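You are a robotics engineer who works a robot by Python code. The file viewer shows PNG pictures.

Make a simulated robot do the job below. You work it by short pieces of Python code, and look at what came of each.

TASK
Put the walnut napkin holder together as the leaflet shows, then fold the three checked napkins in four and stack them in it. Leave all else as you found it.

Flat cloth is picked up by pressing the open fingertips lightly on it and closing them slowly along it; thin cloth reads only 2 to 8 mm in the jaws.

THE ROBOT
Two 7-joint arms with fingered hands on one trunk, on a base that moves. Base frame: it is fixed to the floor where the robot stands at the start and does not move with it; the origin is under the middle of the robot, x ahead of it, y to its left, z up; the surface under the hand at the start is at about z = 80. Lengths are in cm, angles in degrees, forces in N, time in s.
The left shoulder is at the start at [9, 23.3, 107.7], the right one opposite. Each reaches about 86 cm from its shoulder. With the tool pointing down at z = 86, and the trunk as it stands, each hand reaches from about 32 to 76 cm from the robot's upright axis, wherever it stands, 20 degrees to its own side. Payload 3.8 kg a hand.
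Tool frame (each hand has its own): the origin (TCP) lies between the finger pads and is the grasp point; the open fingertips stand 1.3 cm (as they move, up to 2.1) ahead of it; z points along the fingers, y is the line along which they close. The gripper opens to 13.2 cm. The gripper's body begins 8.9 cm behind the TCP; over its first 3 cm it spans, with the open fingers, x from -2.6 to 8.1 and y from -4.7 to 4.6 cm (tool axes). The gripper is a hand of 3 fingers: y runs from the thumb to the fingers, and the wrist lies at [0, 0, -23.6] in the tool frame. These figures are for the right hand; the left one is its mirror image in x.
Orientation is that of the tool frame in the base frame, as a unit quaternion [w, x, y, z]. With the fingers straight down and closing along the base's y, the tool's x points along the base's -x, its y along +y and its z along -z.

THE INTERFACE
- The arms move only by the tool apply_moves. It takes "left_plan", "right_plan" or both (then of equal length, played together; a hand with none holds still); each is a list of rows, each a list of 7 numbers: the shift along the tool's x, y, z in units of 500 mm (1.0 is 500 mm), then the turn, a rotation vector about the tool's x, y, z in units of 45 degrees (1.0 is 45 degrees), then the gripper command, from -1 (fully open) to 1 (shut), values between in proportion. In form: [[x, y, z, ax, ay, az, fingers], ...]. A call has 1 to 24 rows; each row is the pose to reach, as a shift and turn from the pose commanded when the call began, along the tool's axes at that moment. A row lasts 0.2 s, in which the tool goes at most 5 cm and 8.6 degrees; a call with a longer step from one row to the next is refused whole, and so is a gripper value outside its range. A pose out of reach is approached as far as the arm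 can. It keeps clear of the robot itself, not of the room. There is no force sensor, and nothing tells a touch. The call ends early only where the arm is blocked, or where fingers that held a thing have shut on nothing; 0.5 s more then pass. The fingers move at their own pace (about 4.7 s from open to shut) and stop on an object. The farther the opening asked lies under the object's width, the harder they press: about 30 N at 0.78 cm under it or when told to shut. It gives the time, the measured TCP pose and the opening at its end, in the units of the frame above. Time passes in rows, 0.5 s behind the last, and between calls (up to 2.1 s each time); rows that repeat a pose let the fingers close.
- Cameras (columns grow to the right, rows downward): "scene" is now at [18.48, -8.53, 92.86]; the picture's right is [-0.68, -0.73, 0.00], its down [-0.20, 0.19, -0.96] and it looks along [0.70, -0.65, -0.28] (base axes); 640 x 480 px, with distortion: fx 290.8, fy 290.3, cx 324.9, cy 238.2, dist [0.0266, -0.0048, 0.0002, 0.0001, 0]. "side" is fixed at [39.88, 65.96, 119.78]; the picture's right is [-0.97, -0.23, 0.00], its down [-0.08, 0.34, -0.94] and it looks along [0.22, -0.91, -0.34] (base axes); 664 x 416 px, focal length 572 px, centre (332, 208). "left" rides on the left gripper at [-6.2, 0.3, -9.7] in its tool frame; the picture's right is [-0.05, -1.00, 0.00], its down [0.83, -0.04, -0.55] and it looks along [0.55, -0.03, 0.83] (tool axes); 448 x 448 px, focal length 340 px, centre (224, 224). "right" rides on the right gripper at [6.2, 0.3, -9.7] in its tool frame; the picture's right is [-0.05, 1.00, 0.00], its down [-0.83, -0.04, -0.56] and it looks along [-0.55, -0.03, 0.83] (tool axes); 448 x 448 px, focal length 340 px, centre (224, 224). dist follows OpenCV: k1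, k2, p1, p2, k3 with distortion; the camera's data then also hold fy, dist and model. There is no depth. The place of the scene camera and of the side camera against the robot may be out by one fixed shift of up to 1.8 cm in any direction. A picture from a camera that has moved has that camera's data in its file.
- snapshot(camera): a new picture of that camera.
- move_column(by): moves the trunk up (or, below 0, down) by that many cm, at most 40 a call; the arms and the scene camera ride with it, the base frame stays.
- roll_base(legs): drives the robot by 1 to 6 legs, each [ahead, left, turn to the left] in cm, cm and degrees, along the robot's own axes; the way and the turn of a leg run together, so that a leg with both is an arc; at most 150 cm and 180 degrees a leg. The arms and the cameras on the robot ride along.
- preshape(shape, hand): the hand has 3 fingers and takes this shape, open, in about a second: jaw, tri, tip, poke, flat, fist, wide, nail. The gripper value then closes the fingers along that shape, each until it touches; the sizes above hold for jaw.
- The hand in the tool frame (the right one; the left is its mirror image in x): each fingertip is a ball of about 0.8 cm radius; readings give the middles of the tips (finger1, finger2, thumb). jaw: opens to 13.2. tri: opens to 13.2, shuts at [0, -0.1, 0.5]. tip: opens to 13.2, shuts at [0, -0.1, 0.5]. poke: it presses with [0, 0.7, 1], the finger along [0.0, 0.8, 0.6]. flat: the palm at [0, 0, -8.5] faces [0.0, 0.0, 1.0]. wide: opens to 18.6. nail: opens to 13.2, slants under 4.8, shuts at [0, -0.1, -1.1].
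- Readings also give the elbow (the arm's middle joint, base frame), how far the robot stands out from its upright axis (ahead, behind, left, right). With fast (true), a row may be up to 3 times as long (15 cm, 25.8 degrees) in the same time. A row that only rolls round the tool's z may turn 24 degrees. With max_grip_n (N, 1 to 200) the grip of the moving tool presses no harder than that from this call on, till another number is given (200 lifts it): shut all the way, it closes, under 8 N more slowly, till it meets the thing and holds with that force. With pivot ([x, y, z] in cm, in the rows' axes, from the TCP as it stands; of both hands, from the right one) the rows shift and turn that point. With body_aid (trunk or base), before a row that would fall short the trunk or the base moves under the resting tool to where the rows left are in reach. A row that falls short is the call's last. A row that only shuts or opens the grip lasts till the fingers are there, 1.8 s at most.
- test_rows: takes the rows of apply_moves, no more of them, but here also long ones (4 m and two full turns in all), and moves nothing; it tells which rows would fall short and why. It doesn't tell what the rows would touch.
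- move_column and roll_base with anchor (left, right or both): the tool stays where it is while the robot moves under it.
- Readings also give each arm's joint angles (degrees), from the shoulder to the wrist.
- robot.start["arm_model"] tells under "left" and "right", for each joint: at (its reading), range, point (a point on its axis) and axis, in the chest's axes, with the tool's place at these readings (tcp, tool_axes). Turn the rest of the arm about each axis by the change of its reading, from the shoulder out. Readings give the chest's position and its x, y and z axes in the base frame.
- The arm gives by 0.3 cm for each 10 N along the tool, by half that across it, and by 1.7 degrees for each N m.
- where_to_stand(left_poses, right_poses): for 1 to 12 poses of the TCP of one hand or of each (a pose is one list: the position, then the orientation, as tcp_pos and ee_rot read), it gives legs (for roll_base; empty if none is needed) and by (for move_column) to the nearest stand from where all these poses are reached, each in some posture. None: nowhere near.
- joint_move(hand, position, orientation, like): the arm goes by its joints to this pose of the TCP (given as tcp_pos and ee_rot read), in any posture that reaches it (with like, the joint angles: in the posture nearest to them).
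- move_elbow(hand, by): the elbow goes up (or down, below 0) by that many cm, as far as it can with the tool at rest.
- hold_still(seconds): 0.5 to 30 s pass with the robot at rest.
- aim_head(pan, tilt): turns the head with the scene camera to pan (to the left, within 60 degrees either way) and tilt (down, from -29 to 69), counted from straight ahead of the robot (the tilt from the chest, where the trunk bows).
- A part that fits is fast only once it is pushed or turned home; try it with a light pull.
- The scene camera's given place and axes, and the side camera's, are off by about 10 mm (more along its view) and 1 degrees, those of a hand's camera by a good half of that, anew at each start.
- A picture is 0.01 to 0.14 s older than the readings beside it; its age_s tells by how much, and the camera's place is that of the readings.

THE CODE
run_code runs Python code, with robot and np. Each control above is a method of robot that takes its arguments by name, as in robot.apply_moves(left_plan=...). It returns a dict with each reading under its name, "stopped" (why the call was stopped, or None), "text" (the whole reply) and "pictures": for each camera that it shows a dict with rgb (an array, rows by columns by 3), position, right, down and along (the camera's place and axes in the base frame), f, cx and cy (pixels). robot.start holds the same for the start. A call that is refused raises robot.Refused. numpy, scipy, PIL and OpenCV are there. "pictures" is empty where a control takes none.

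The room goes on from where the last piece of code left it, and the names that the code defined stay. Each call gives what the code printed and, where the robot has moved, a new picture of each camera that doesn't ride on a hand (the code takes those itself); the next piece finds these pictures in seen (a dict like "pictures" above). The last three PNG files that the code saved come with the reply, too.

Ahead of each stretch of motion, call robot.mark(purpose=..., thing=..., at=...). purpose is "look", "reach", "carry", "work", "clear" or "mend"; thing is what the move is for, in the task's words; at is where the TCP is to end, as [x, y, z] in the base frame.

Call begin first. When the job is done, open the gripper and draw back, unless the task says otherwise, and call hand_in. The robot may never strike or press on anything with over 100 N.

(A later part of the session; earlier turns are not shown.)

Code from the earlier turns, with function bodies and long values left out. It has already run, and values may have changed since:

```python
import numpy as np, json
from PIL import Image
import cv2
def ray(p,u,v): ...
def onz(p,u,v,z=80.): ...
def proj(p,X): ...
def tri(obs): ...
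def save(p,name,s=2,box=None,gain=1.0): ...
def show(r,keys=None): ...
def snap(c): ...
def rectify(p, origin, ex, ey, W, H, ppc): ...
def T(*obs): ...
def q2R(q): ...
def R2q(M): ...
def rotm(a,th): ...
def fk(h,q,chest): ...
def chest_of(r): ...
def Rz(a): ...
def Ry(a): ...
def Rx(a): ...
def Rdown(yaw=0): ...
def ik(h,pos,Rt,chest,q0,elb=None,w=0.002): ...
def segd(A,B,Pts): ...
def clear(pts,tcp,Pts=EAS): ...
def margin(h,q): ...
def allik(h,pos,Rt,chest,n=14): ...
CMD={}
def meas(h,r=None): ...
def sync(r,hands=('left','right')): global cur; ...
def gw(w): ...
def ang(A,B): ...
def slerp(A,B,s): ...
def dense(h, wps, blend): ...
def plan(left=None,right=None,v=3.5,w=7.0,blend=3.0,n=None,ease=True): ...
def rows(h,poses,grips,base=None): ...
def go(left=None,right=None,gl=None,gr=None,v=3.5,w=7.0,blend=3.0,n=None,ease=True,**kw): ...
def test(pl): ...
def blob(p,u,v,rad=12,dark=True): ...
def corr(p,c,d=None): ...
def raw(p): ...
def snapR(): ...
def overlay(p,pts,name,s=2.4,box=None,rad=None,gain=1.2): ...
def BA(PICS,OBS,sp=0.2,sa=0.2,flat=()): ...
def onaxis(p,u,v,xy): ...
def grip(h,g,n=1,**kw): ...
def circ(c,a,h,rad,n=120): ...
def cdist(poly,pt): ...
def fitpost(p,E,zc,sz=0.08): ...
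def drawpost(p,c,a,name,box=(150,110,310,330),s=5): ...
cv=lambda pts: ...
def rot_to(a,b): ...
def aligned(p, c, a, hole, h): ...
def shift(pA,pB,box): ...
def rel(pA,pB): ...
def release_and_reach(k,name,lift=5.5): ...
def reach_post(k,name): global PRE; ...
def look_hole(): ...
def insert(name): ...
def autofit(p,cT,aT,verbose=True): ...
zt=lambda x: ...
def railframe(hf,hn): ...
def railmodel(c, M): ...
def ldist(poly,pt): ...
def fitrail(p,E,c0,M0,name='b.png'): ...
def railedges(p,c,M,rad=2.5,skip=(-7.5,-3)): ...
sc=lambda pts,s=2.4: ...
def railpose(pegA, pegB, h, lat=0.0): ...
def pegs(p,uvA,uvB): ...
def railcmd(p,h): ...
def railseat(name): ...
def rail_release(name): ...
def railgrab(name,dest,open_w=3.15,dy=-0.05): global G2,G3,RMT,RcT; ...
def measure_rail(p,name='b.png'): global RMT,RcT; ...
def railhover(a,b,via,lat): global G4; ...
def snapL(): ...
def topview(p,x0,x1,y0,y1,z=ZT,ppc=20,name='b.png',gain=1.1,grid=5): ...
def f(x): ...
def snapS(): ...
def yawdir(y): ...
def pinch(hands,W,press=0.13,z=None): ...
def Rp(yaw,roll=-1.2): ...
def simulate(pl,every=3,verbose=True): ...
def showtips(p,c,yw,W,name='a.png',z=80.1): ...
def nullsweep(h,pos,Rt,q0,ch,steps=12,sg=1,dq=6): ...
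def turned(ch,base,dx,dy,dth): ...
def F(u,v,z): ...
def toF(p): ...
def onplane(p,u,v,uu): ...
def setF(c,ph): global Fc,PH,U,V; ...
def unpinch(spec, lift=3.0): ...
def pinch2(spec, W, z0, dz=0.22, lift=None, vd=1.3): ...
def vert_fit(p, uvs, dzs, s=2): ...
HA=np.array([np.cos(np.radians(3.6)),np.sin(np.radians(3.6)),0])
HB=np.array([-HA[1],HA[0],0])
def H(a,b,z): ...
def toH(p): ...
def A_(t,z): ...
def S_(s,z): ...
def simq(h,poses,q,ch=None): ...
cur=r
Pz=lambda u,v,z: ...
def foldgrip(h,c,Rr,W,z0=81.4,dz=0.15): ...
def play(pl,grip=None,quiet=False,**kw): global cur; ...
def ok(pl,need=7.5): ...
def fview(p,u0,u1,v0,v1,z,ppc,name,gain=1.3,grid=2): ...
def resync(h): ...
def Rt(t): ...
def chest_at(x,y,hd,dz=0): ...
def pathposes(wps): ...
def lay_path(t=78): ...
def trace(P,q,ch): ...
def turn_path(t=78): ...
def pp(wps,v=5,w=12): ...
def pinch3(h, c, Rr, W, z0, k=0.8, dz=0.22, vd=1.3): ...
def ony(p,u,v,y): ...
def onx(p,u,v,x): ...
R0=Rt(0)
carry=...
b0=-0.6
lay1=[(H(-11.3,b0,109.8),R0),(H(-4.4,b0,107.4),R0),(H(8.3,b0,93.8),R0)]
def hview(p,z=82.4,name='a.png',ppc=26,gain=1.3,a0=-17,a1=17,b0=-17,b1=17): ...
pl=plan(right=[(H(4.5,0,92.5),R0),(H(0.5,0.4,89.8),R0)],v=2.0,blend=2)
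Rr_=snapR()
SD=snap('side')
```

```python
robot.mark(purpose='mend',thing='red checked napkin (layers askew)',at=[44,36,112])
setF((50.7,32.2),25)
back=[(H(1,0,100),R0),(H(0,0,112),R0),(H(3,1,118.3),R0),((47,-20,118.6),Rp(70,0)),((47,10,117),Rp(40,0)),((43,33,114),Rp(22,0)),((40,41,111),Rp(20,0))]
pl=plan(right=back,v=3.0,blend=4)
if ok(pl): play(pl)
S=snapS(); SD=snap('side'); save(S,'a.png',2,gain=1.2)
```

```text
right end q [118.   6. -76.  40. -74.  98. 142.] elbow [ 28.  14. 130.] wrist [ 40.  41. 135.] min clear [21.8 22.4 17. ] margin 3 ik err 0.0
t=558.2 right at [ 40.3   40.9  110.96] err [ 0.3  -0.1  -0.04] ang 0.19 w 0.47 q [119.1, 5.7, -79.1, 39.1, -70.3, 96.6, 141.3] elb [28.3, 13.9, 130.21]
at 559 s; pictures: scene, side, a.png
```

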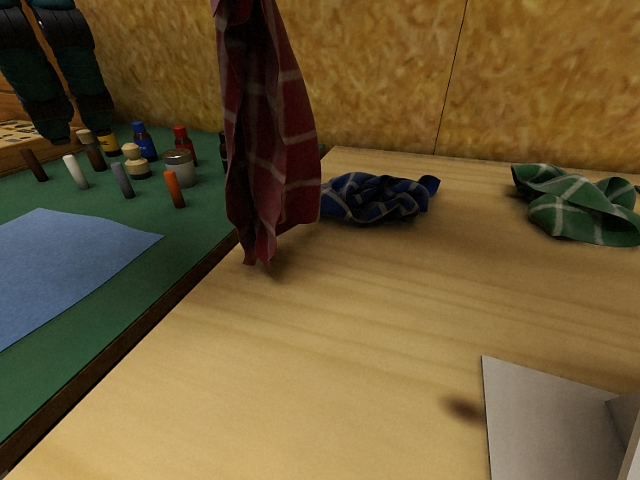

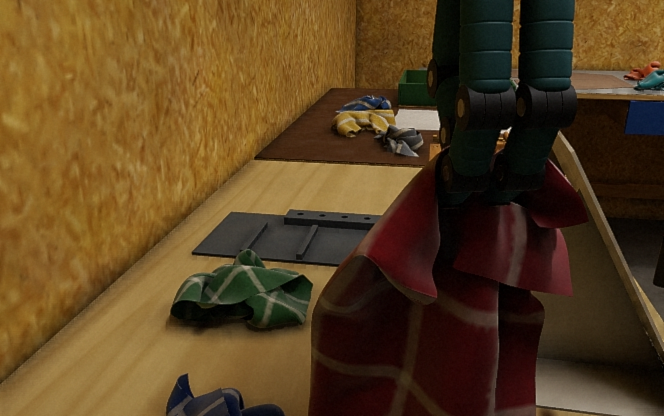

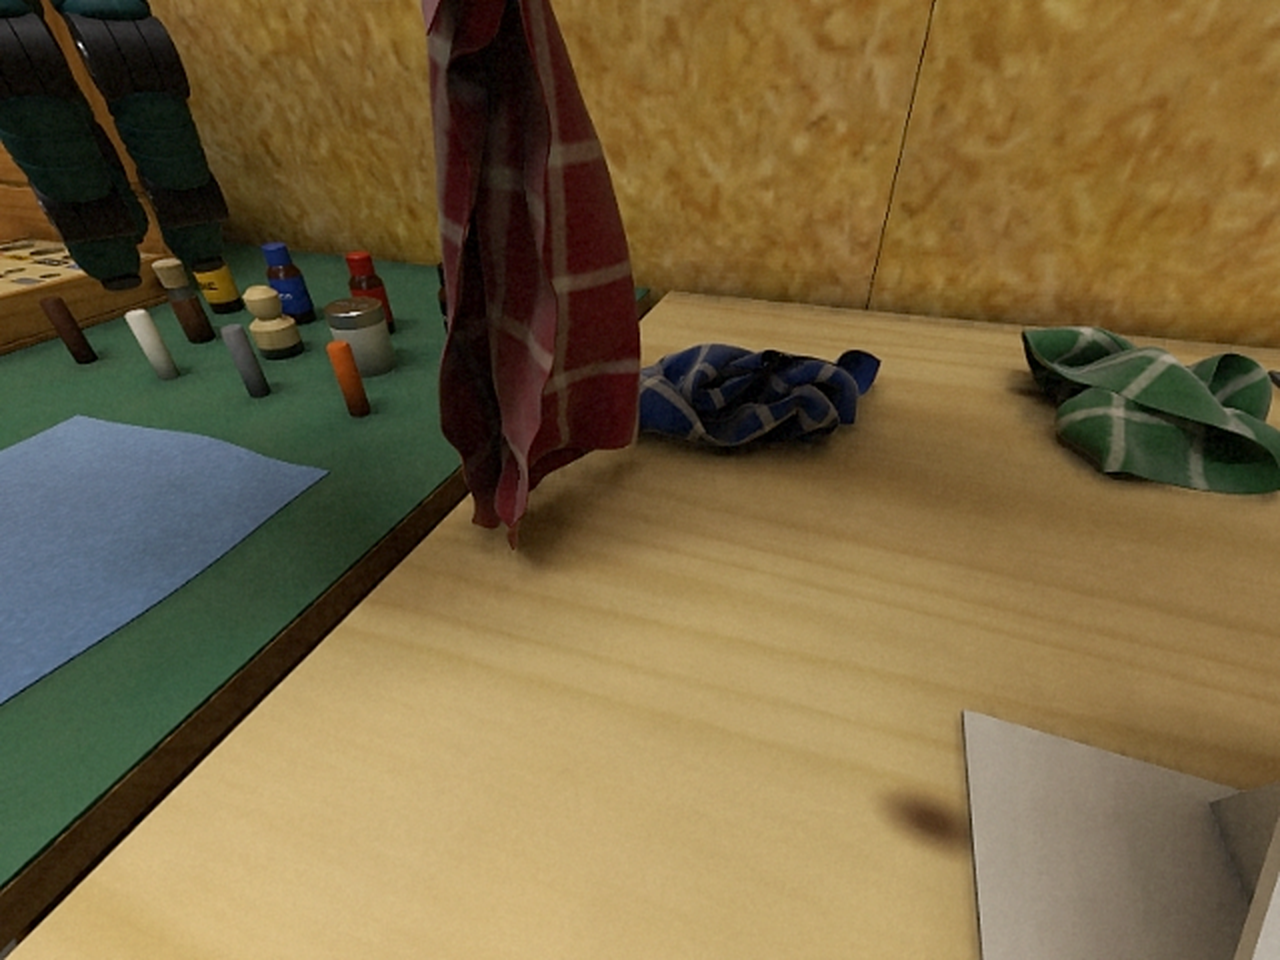

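```python
Ry14=Rp(15,0)
pl=plan(right=[((41,38.5,107.5),Rp(17,0)),((43.2,29,101),Ry14),((46,17.5,91),Ry14),((47.4,12,87.5),Ry14)],v=2.6,blend=3)
if ok(pl): play(pl)
S=snapS(); Rr_=snapR(); save(S,'a.png',3,box=(200,140,640,360),gain=1.3); save(Rr_,'b.png',2,gain=1.4); topview(S,28,62,2,50,80.3,22,'c.png',1.3,2)
```

```text
right end q [ 89.  50. -92.  91. -87.  70. 146.] elbow [ 35. -14. 121.] wrist [ 47.  12. 111.] min clear [13.4 13.2 15.1] margin 17 ik err 0.01
t=563.8 right at [47.7  11.94 87.51] err [ 0.3  -0.06  0.01] ang 0.24 w 0.47 q [89.1, 50.2, -91.1, 90.5, -86.5, 70.7, 145.2] elb [35.48, -13.5, 120.79]
at 564 s; pictures: scene, side, a.png, b.png, c.png
```

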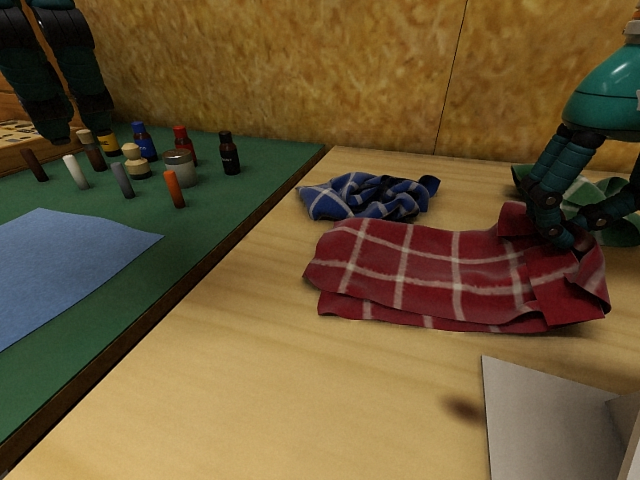

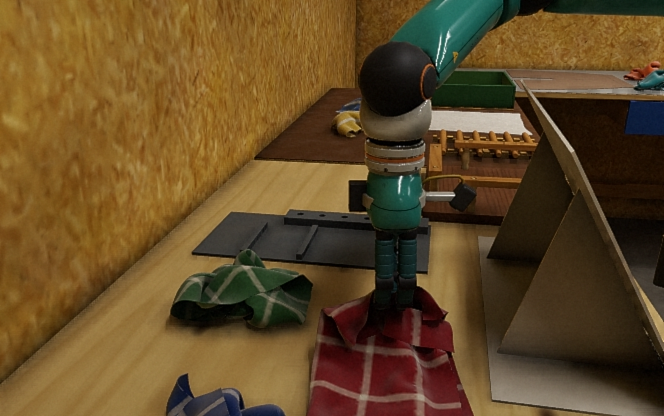

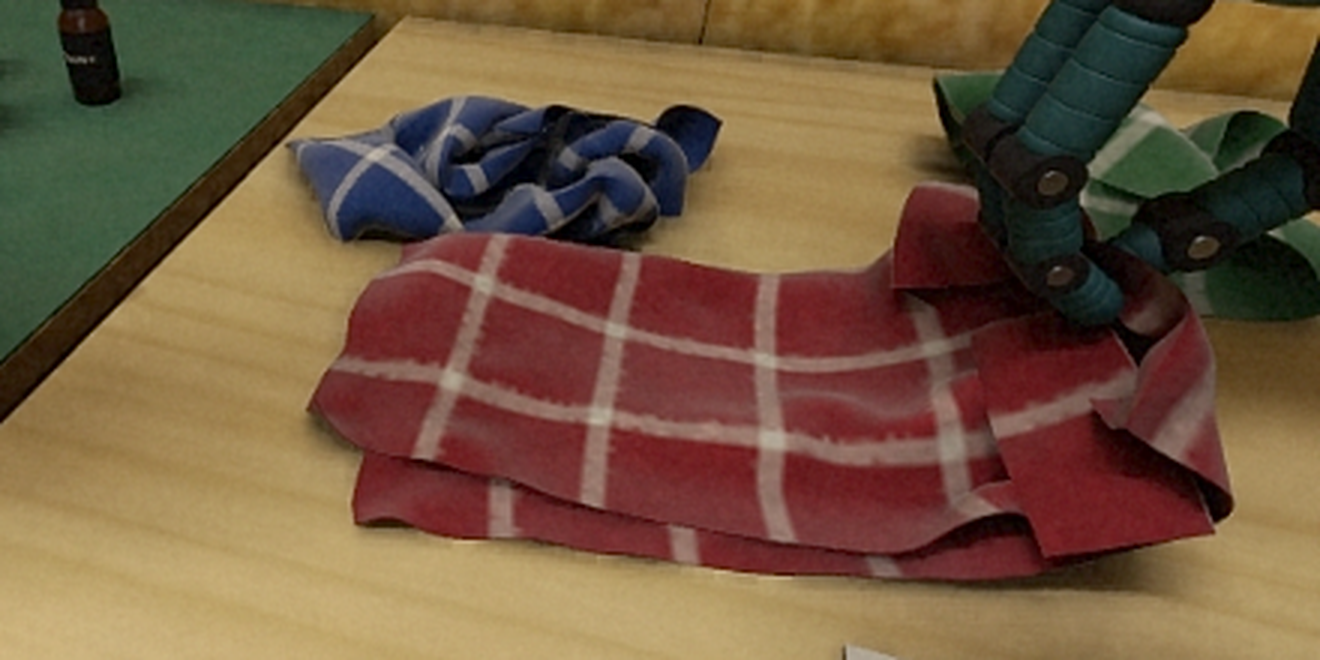

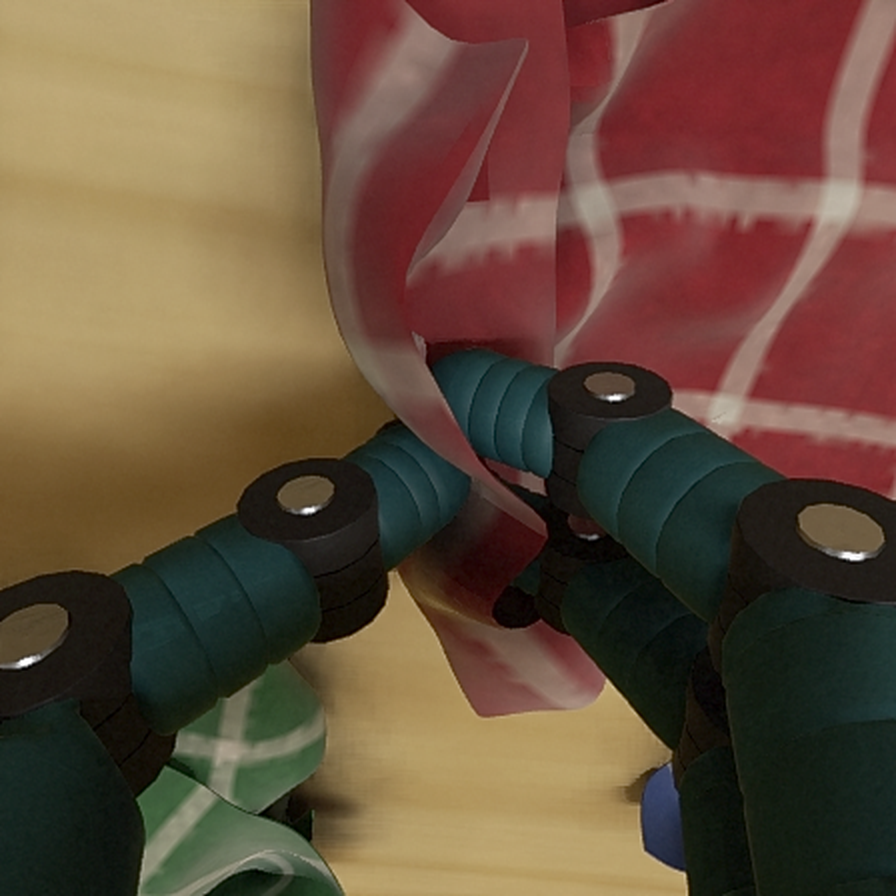

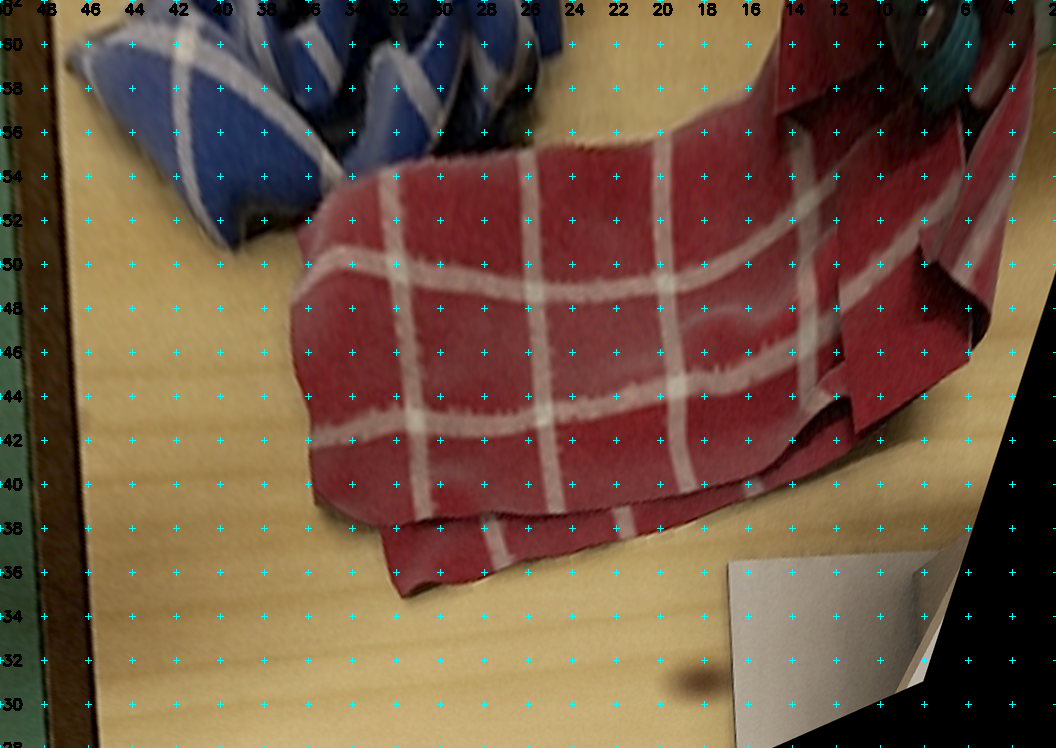

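```python
robot.mark(purpose='mend',thing='red checked napkin (corner)',at=[39.5,33.5,81.2])
YD=205; RD_=Rp(YD,-0.4)
pl=plan(left=[((35,39,91),Rp(190,0)),((39.3,33.4,86),RD_)],v=3.0,w=7)
if ok(pl): play(pl,{'left':gw(2.7)})
Ll=snapL(); save(Ll,'b.png',2,gain=1.3); topview(Ll,30,52,22,44,80.4,40,'c.png',1.4,1)
```

```text
left end q [  68.   33.  -60.   92. -110.   94.  170.] elbow [ 20.  56. 108.] wrist [ 39.  34. 110.] min clear [40.6 19.9 19.8] margin 2 ik err 0.0
t=566.1 left at [39.48 33.49 86.19] err [0.18 0.09 0.19] ang 0.5 w 2.58 q [73.1, 36.0, -66.7, 92.6, -105.8, 88.8, 171.5] elb [20.29, 56.8, 110.9]
at 566 s; pictures: scene, side, b.png, c.png
```

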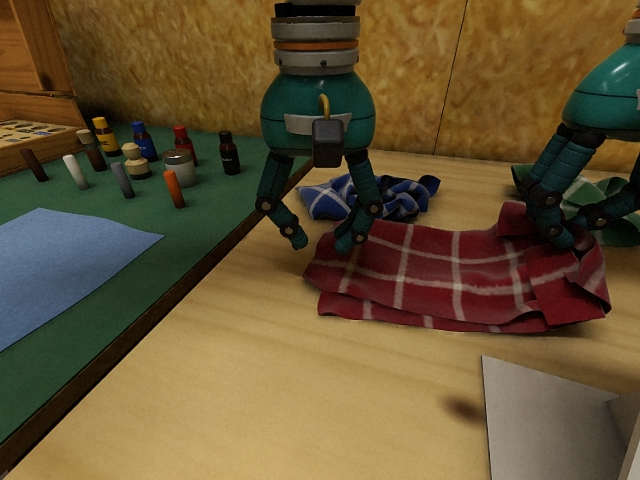

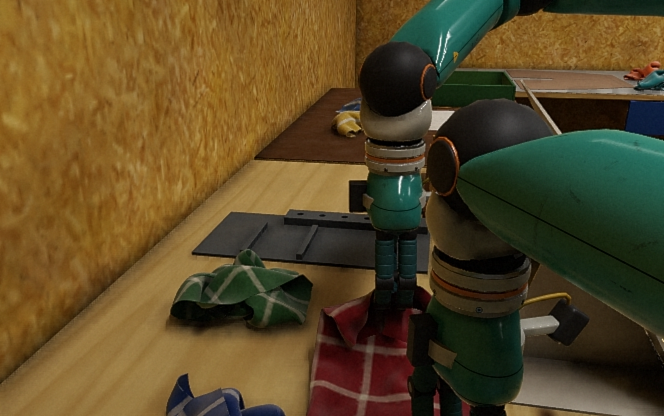

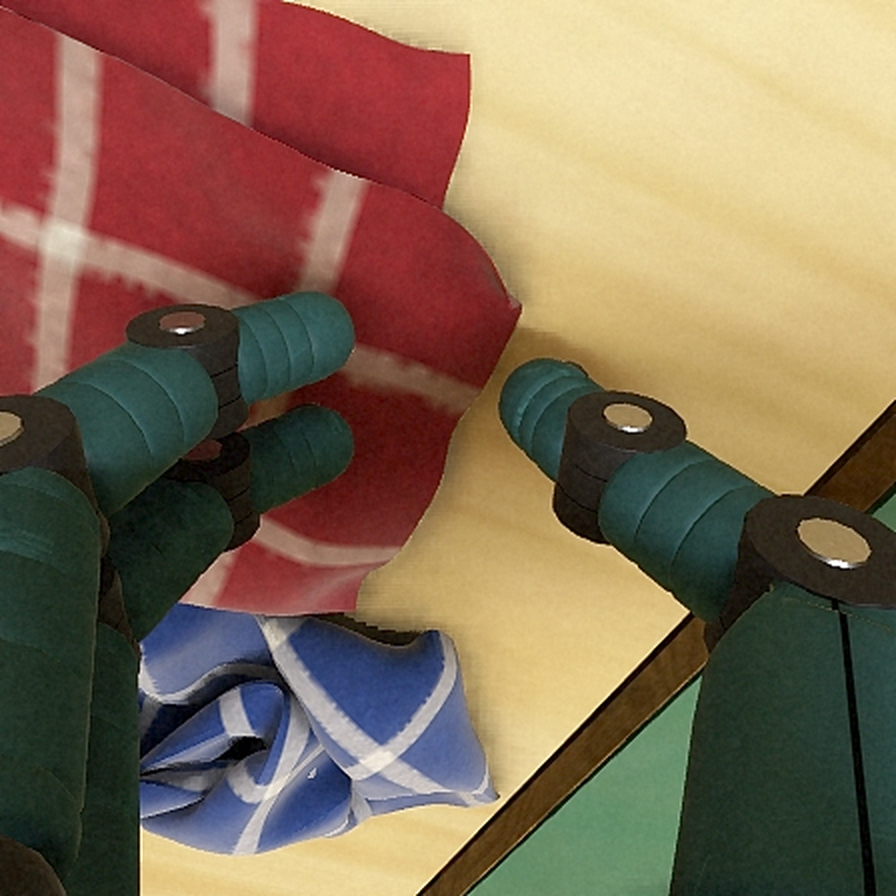

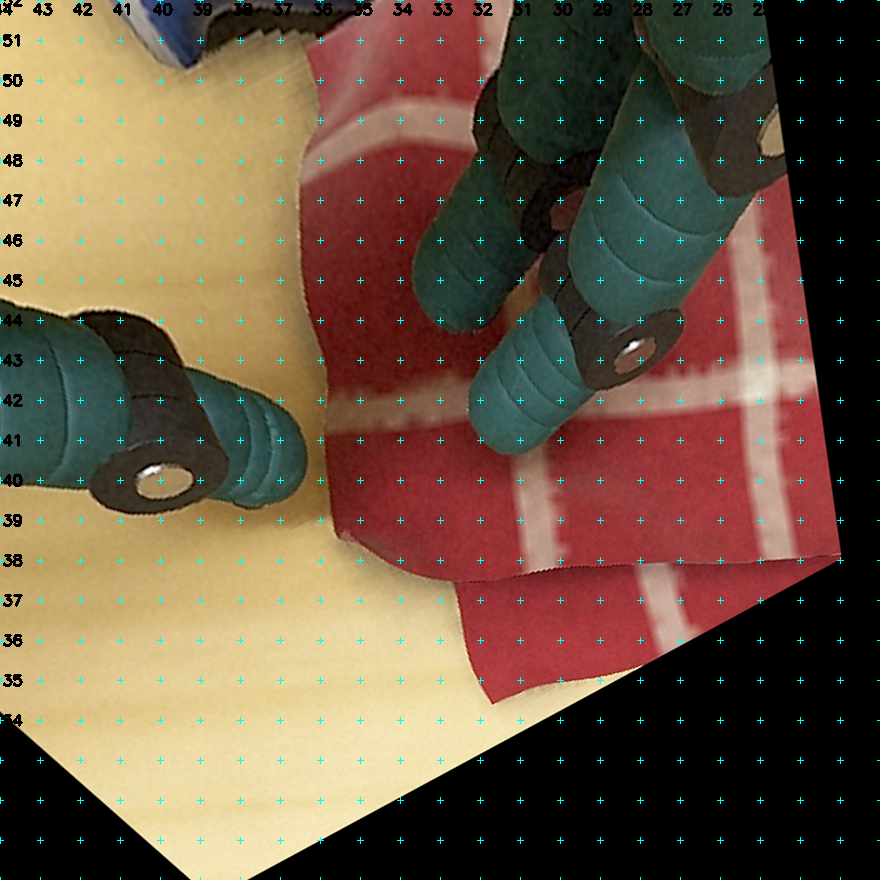

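```python
YD=202; RD_=Rp(YD,-0.4); G=np.array([38.7,34.6,0])+yawdir(YD)*2.2; print(G)
r=pinch2({'left':(G,RD_)},2.7,{'left':81.15})
Ll=snapL(); save(Ll,'b.png',2,gain=1.3)
```

```text
[39.52 32.56  0.  ]
t=569.8 left at [39.71 32.6  81.2 ] err [0.19 0.04 0.27] ang 0.86 w 0.35 q [70.2, 32.5, -70.0, 88.0, -109.9, 84.1, 167.7] elb [20.3, 55.4, 108.48]
left [[-1.22, 0.51, 0.25], [1.18, 0.04, -0.03], [0.06, 0.08, -0.12]]
at 570 s; pictures: scene, side, b.png
```

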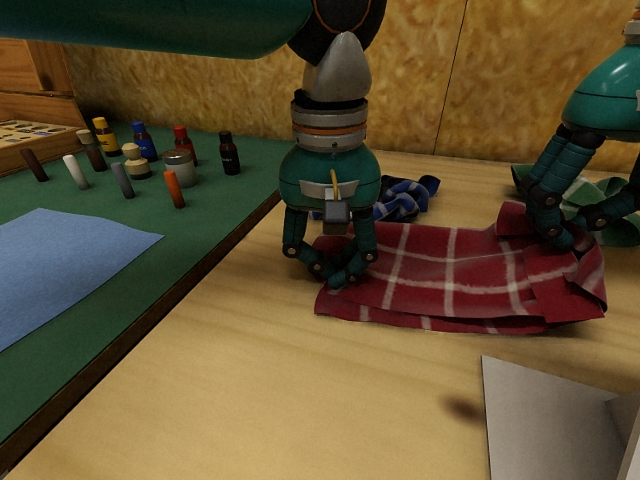

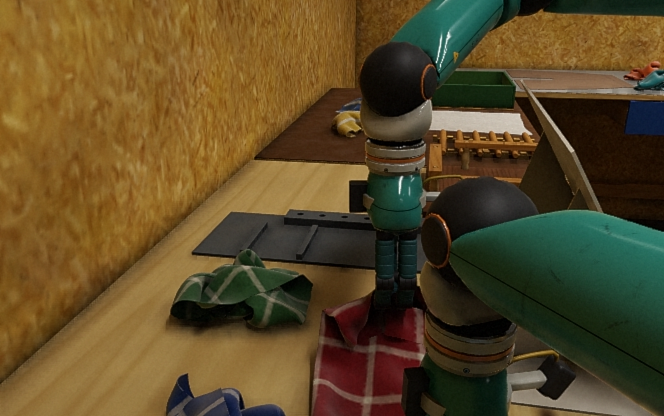

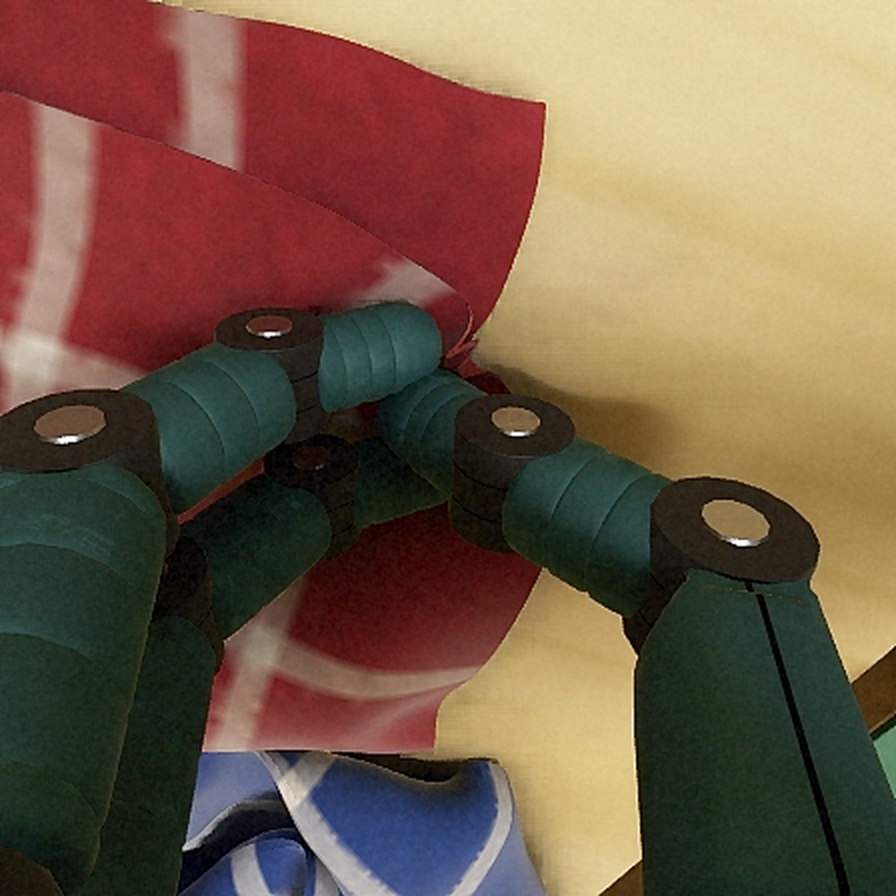

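```python
go(left=[(np.r_[G[:2],83.8],RD_)],v=1.3)
print(cur['left_fingertips'])
Ll=snapL(); S=snapS(); save(Ll,'b.png',2,gain=1.3); save(S,'a.png',8,box=(270,230,400,330),gain=1.5)
```

```text
t=570.9 left at [39.74 32.64 83.91] err [0.22 0.08 0.11] ang 0.88 w 0.0 q [72.0, 33.8, -68.5, 90.3, -108.0, 86.7, 168.7] elb [20.48, 55.9, 109.79]
[[-1.14, 0.42, 0.45], [1.22, 0.04, 0.16], [-0.02, 0.15, -0.1]]
at 571 s; pictures: scene, side, b.png, a.png
```

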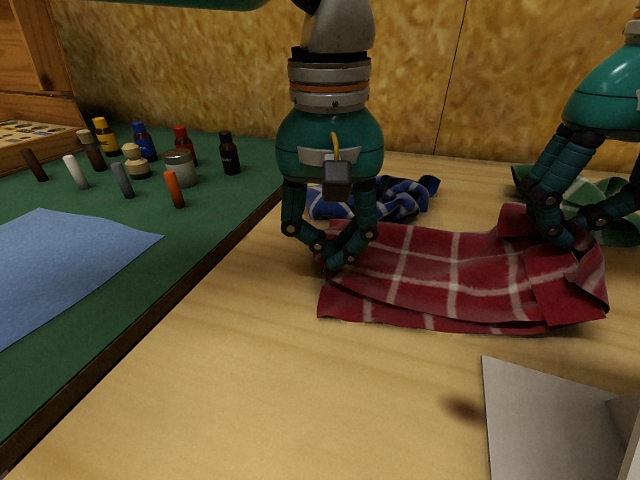

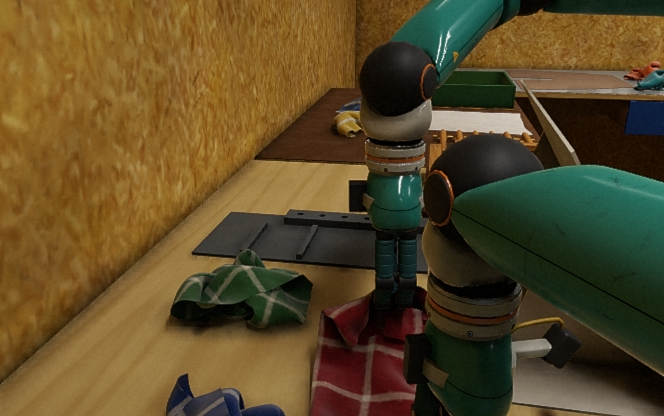

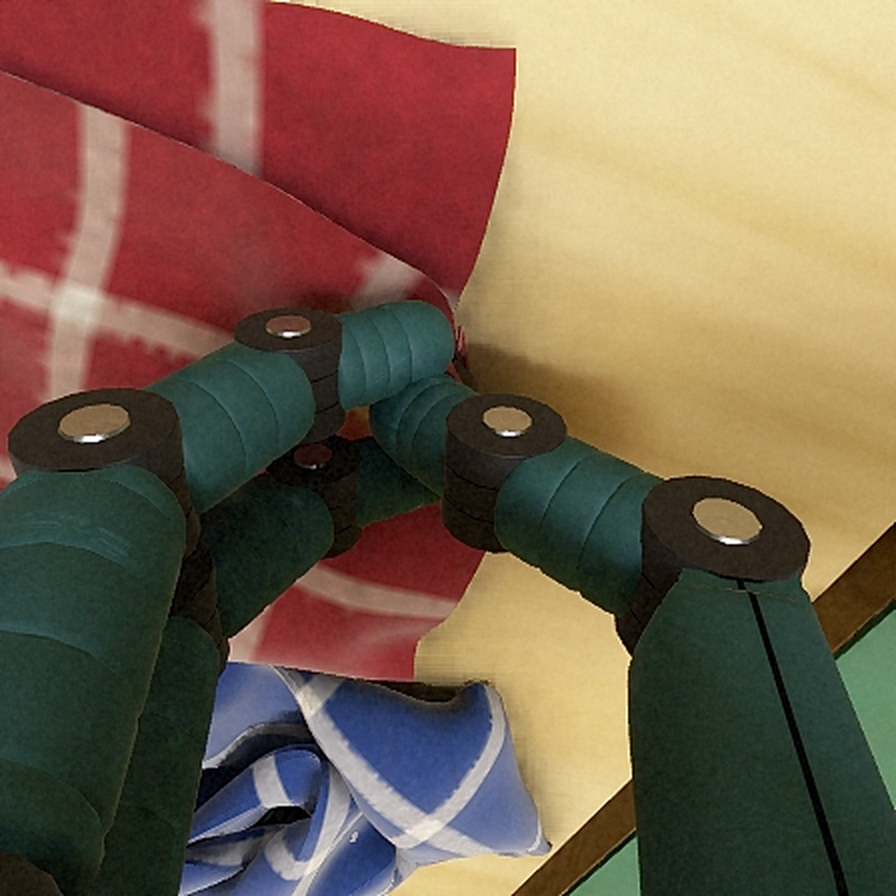

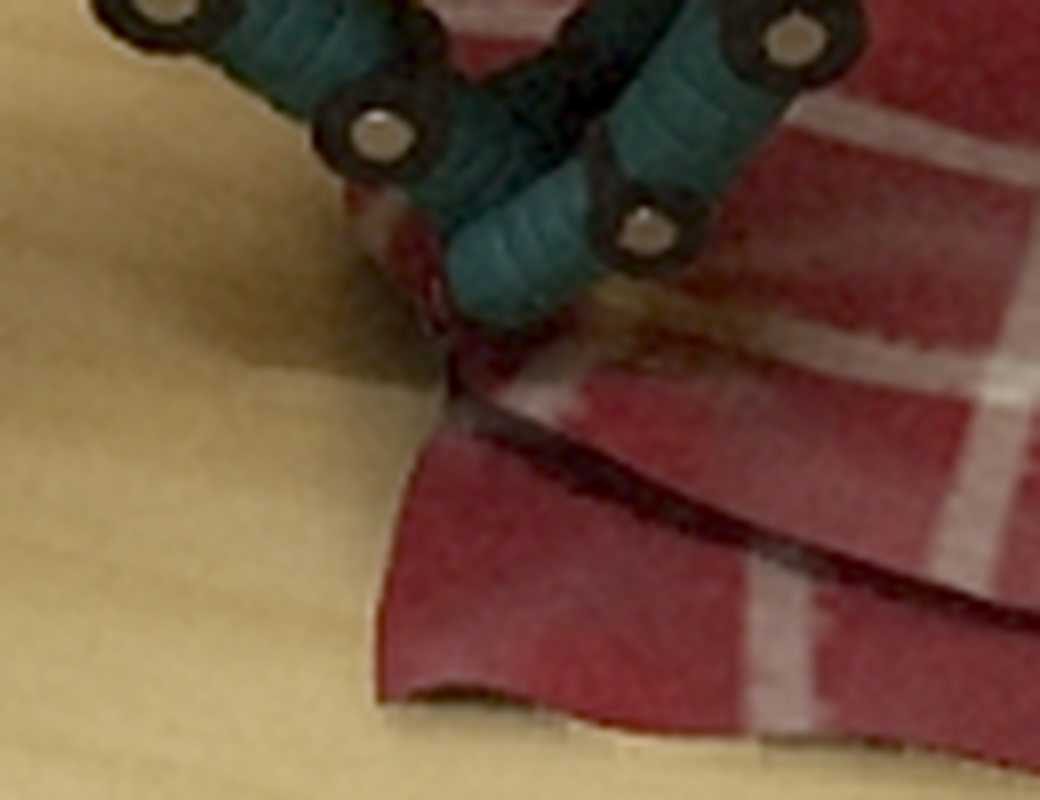

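```python
dD=yawdir(YD); G2=G+dD*0.6
p1=np.r_[G[:2]-dD[:2]*0.6,82.0]; p2=np.r_[G2[:2],83.0]
pl={'left':[(np.r_[G[:2]-dD[:2]*0.4,82.6],RD_),(p1,RD_),(p1,RD_),(p1,RD_),(p1,RD_),((p1+p2)/2,RD_),(p2,RD_),(p2,RD_),(p2,RD_)]}
play(pl,{'left':[1,1,gw(1.2),gw(1.8),gw(2.4),gw(3.0),gw(3.6),gw(4.2),gw(4.2)]})
Ll=snapL(); showtips(Ll,G2,YD,4.2,'b.png',z=80.4)
```

```text
t=574.1 left at [39.89 32.04 83.08] err [0.14 0.04 0.08] ang 0.88 w 4.1 q [71.7, 32.4, -68.9, 88.9, -108.7, 86.1, 168.6] elb [20.72, 55.2, 109.3]
at 574 s; pictures: scene, side, b.png
```

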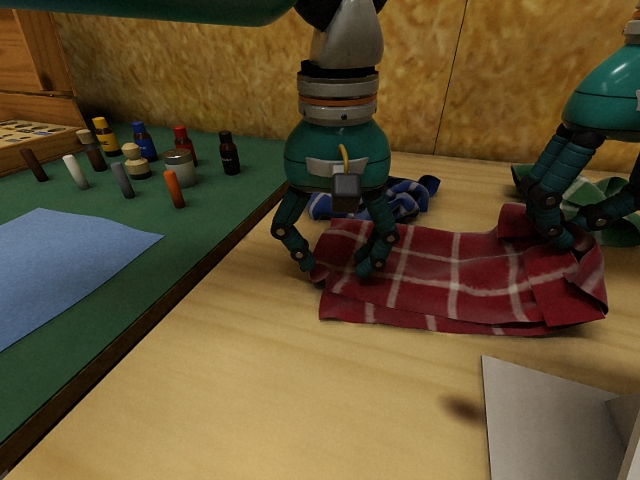

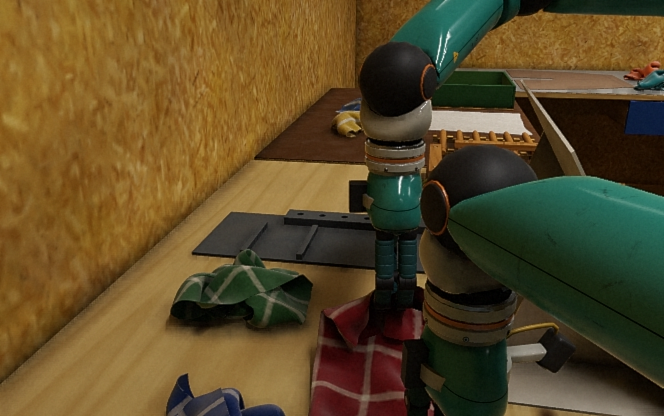

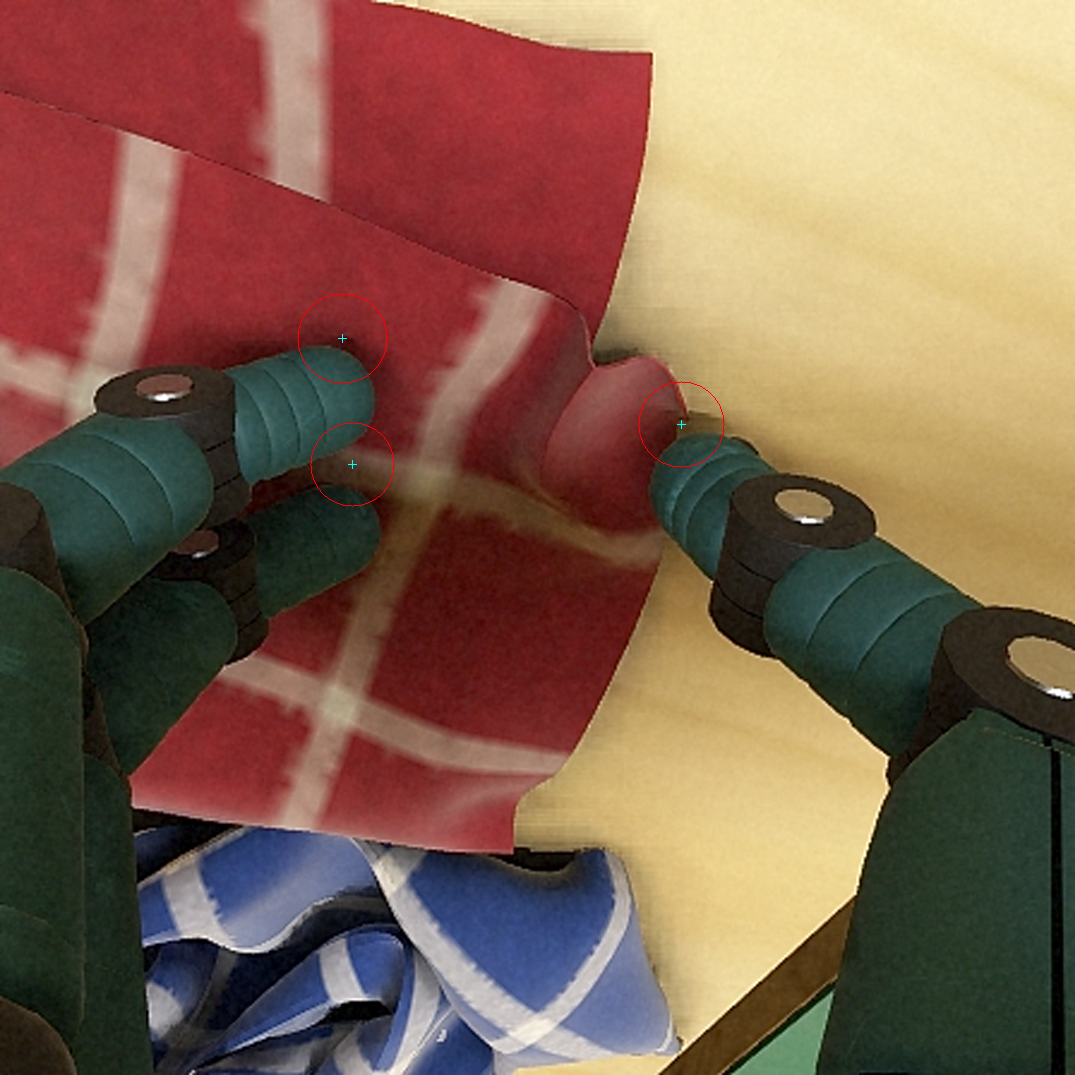

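```python
G3=G2+dD*0.75+np.array([-0.1,0,0])
r=pinch3('left',G3,RD_,4.2,81.15,k=-0.3)
Ll=snapL(); save(Ll,'b.png',2,gain=1.3)
```

```text
t=578.3 left at [40.34 30.8  81.23] err [0.15 0.13 0.3 ] ang 0.79 w 0.68 q [71.1, 29.3, -70.0, 85.1, -110.2, 84.6, 168.1] elb [21.1, 53.7, 108.31]
[[-1.18, 0.63, 0.38], [1.19, 0.54, 0.14], [0.0, -0.51, 0.06]]
at 578 s; pictures: scene, side, b.png
```

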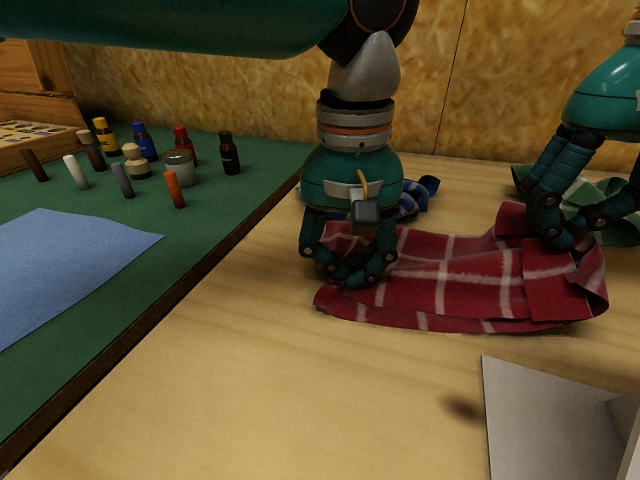

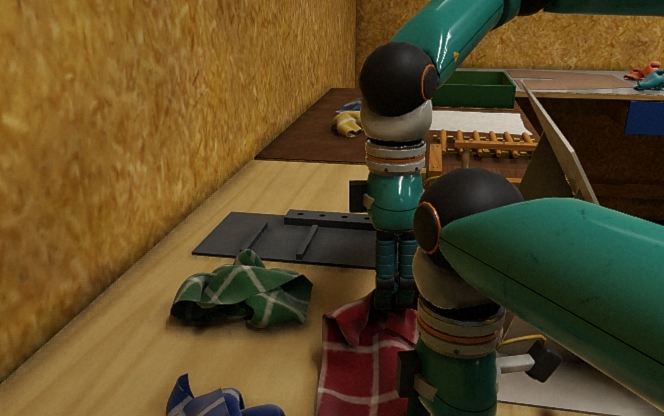

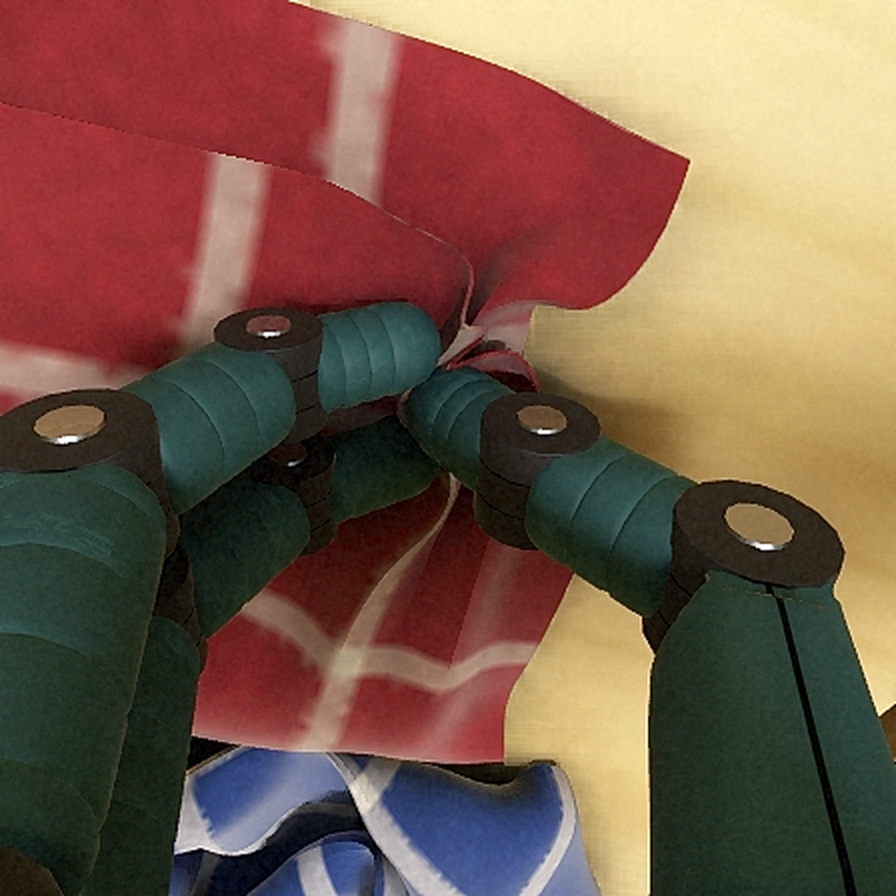

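```python
p=CMD['left'][0]
go(left=[(p+[0,0,2.5],RD_),(p+[0.5,0.8,5.5],Rp(198,0))],v=1.6)
print(cur['left_fingertips'])
Ll=snapL(); S=snapS(); save(Ll,'b.png',2,gain=1.3); save(S,'a.png',8,box=(280,210,420,335),gain=1.5)
```

```text
t=579.9 left at [40.79 31.58 86.58] err [0.1  0.11 0.15] ang 0.72 w 0.6 q [75.3, 32.1, -67.3, 88.2, -105.6, 89.3, 164.5] elb [21.6, 54.71, 111.22]
[[-1.14, 0.48, 0.25], [1.19, 0.38, 0.29], [0.07, -0.52, 0.03]]
at 580 s; pictures: scene, side, b.png, a.png
```

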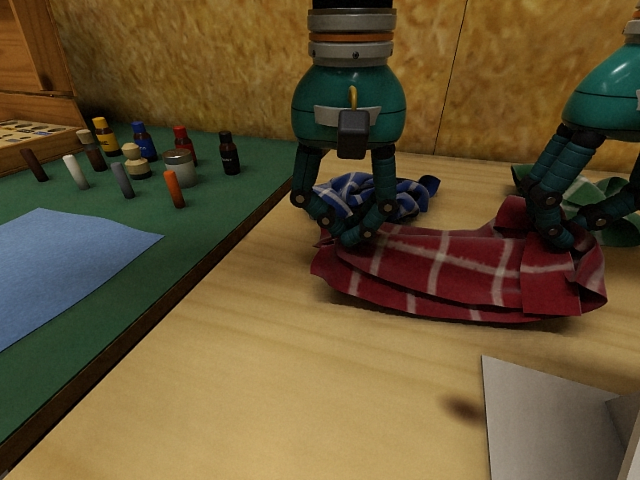

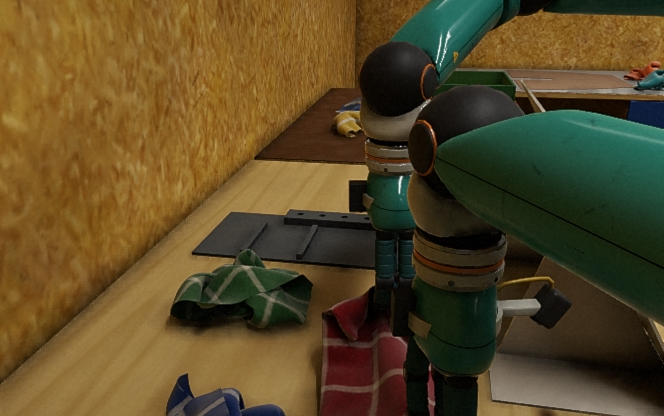

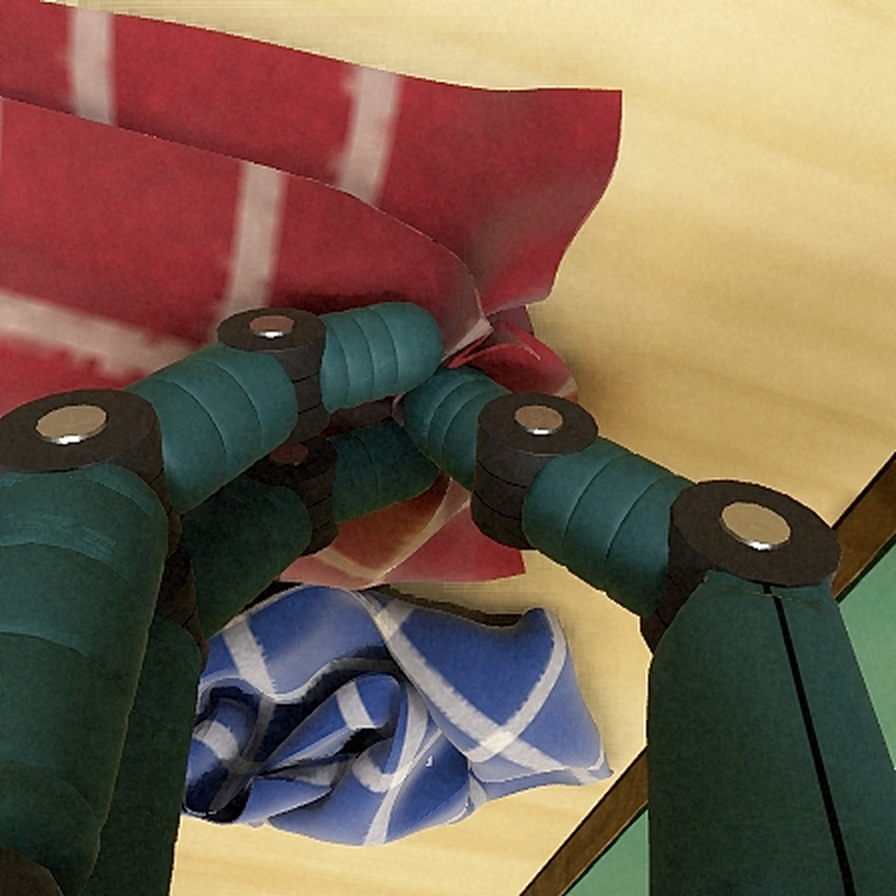

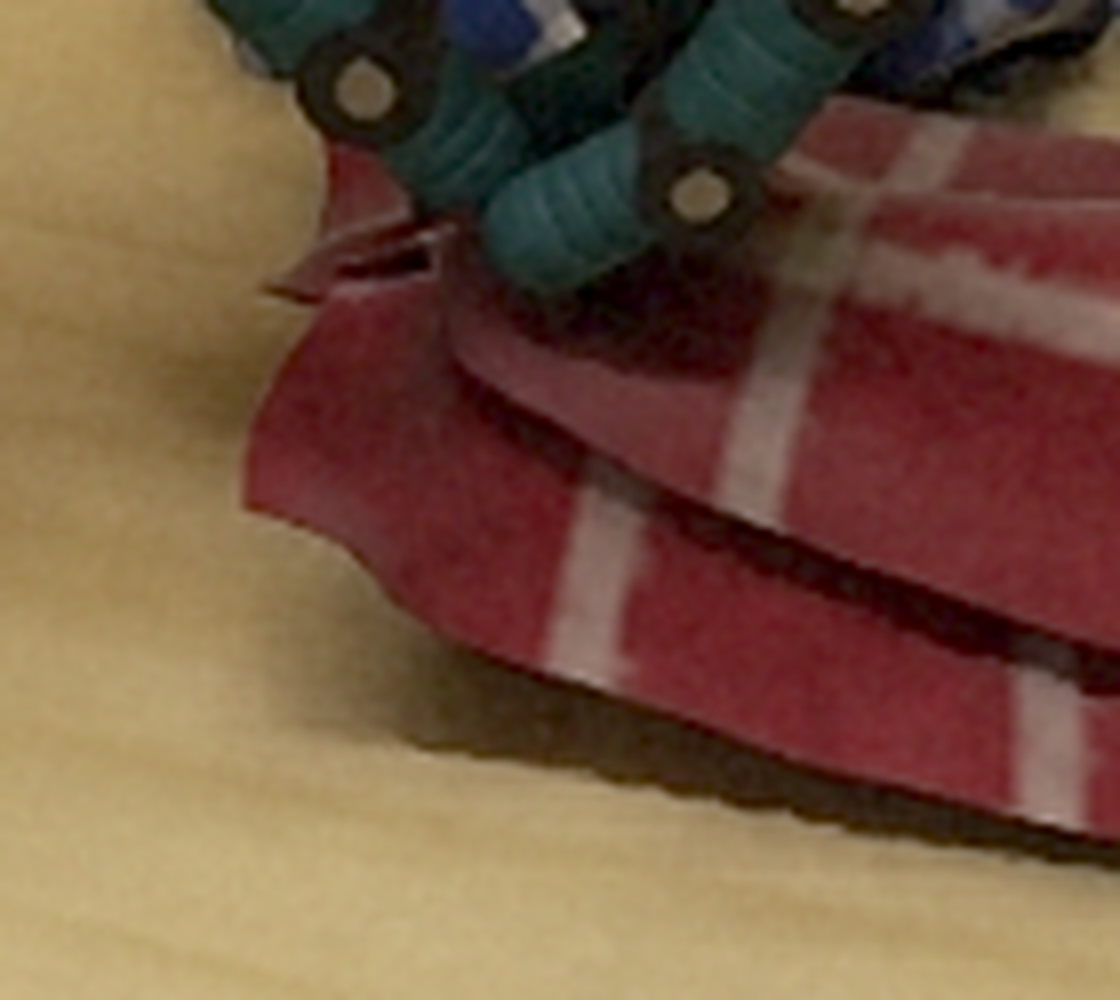

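```python
RD_=Rp(200,-0.4); p=CMD['left'][0]
go(left=[(p+[-0.2,0.3,-3.5],RD_)],v=1.6,quiet=True)
unpinch({'left':(np.r_[CMD['left'][0][:2],81.1],RD_,4.4)},lift=2.0)
Ll=snapL(); showtips(Ll,CMD['left'][0],200,4.4,'b.png',z=80.4); topview(Ll,30,52,22,44,80.4,40,'c.png',1.4,1)
```

```text
t=584.3 left at [39.8  34.03 83.22] err [0.1  0.1  0.12] ang 0.75 w 4.38 q [70.9, 35.1, -68.3, 89.9, -108.1, 86.0, 164.6] elb [19.99, 56.6, 109.5]
at 584 s; pictures: scene, side, b.png, c.png
```

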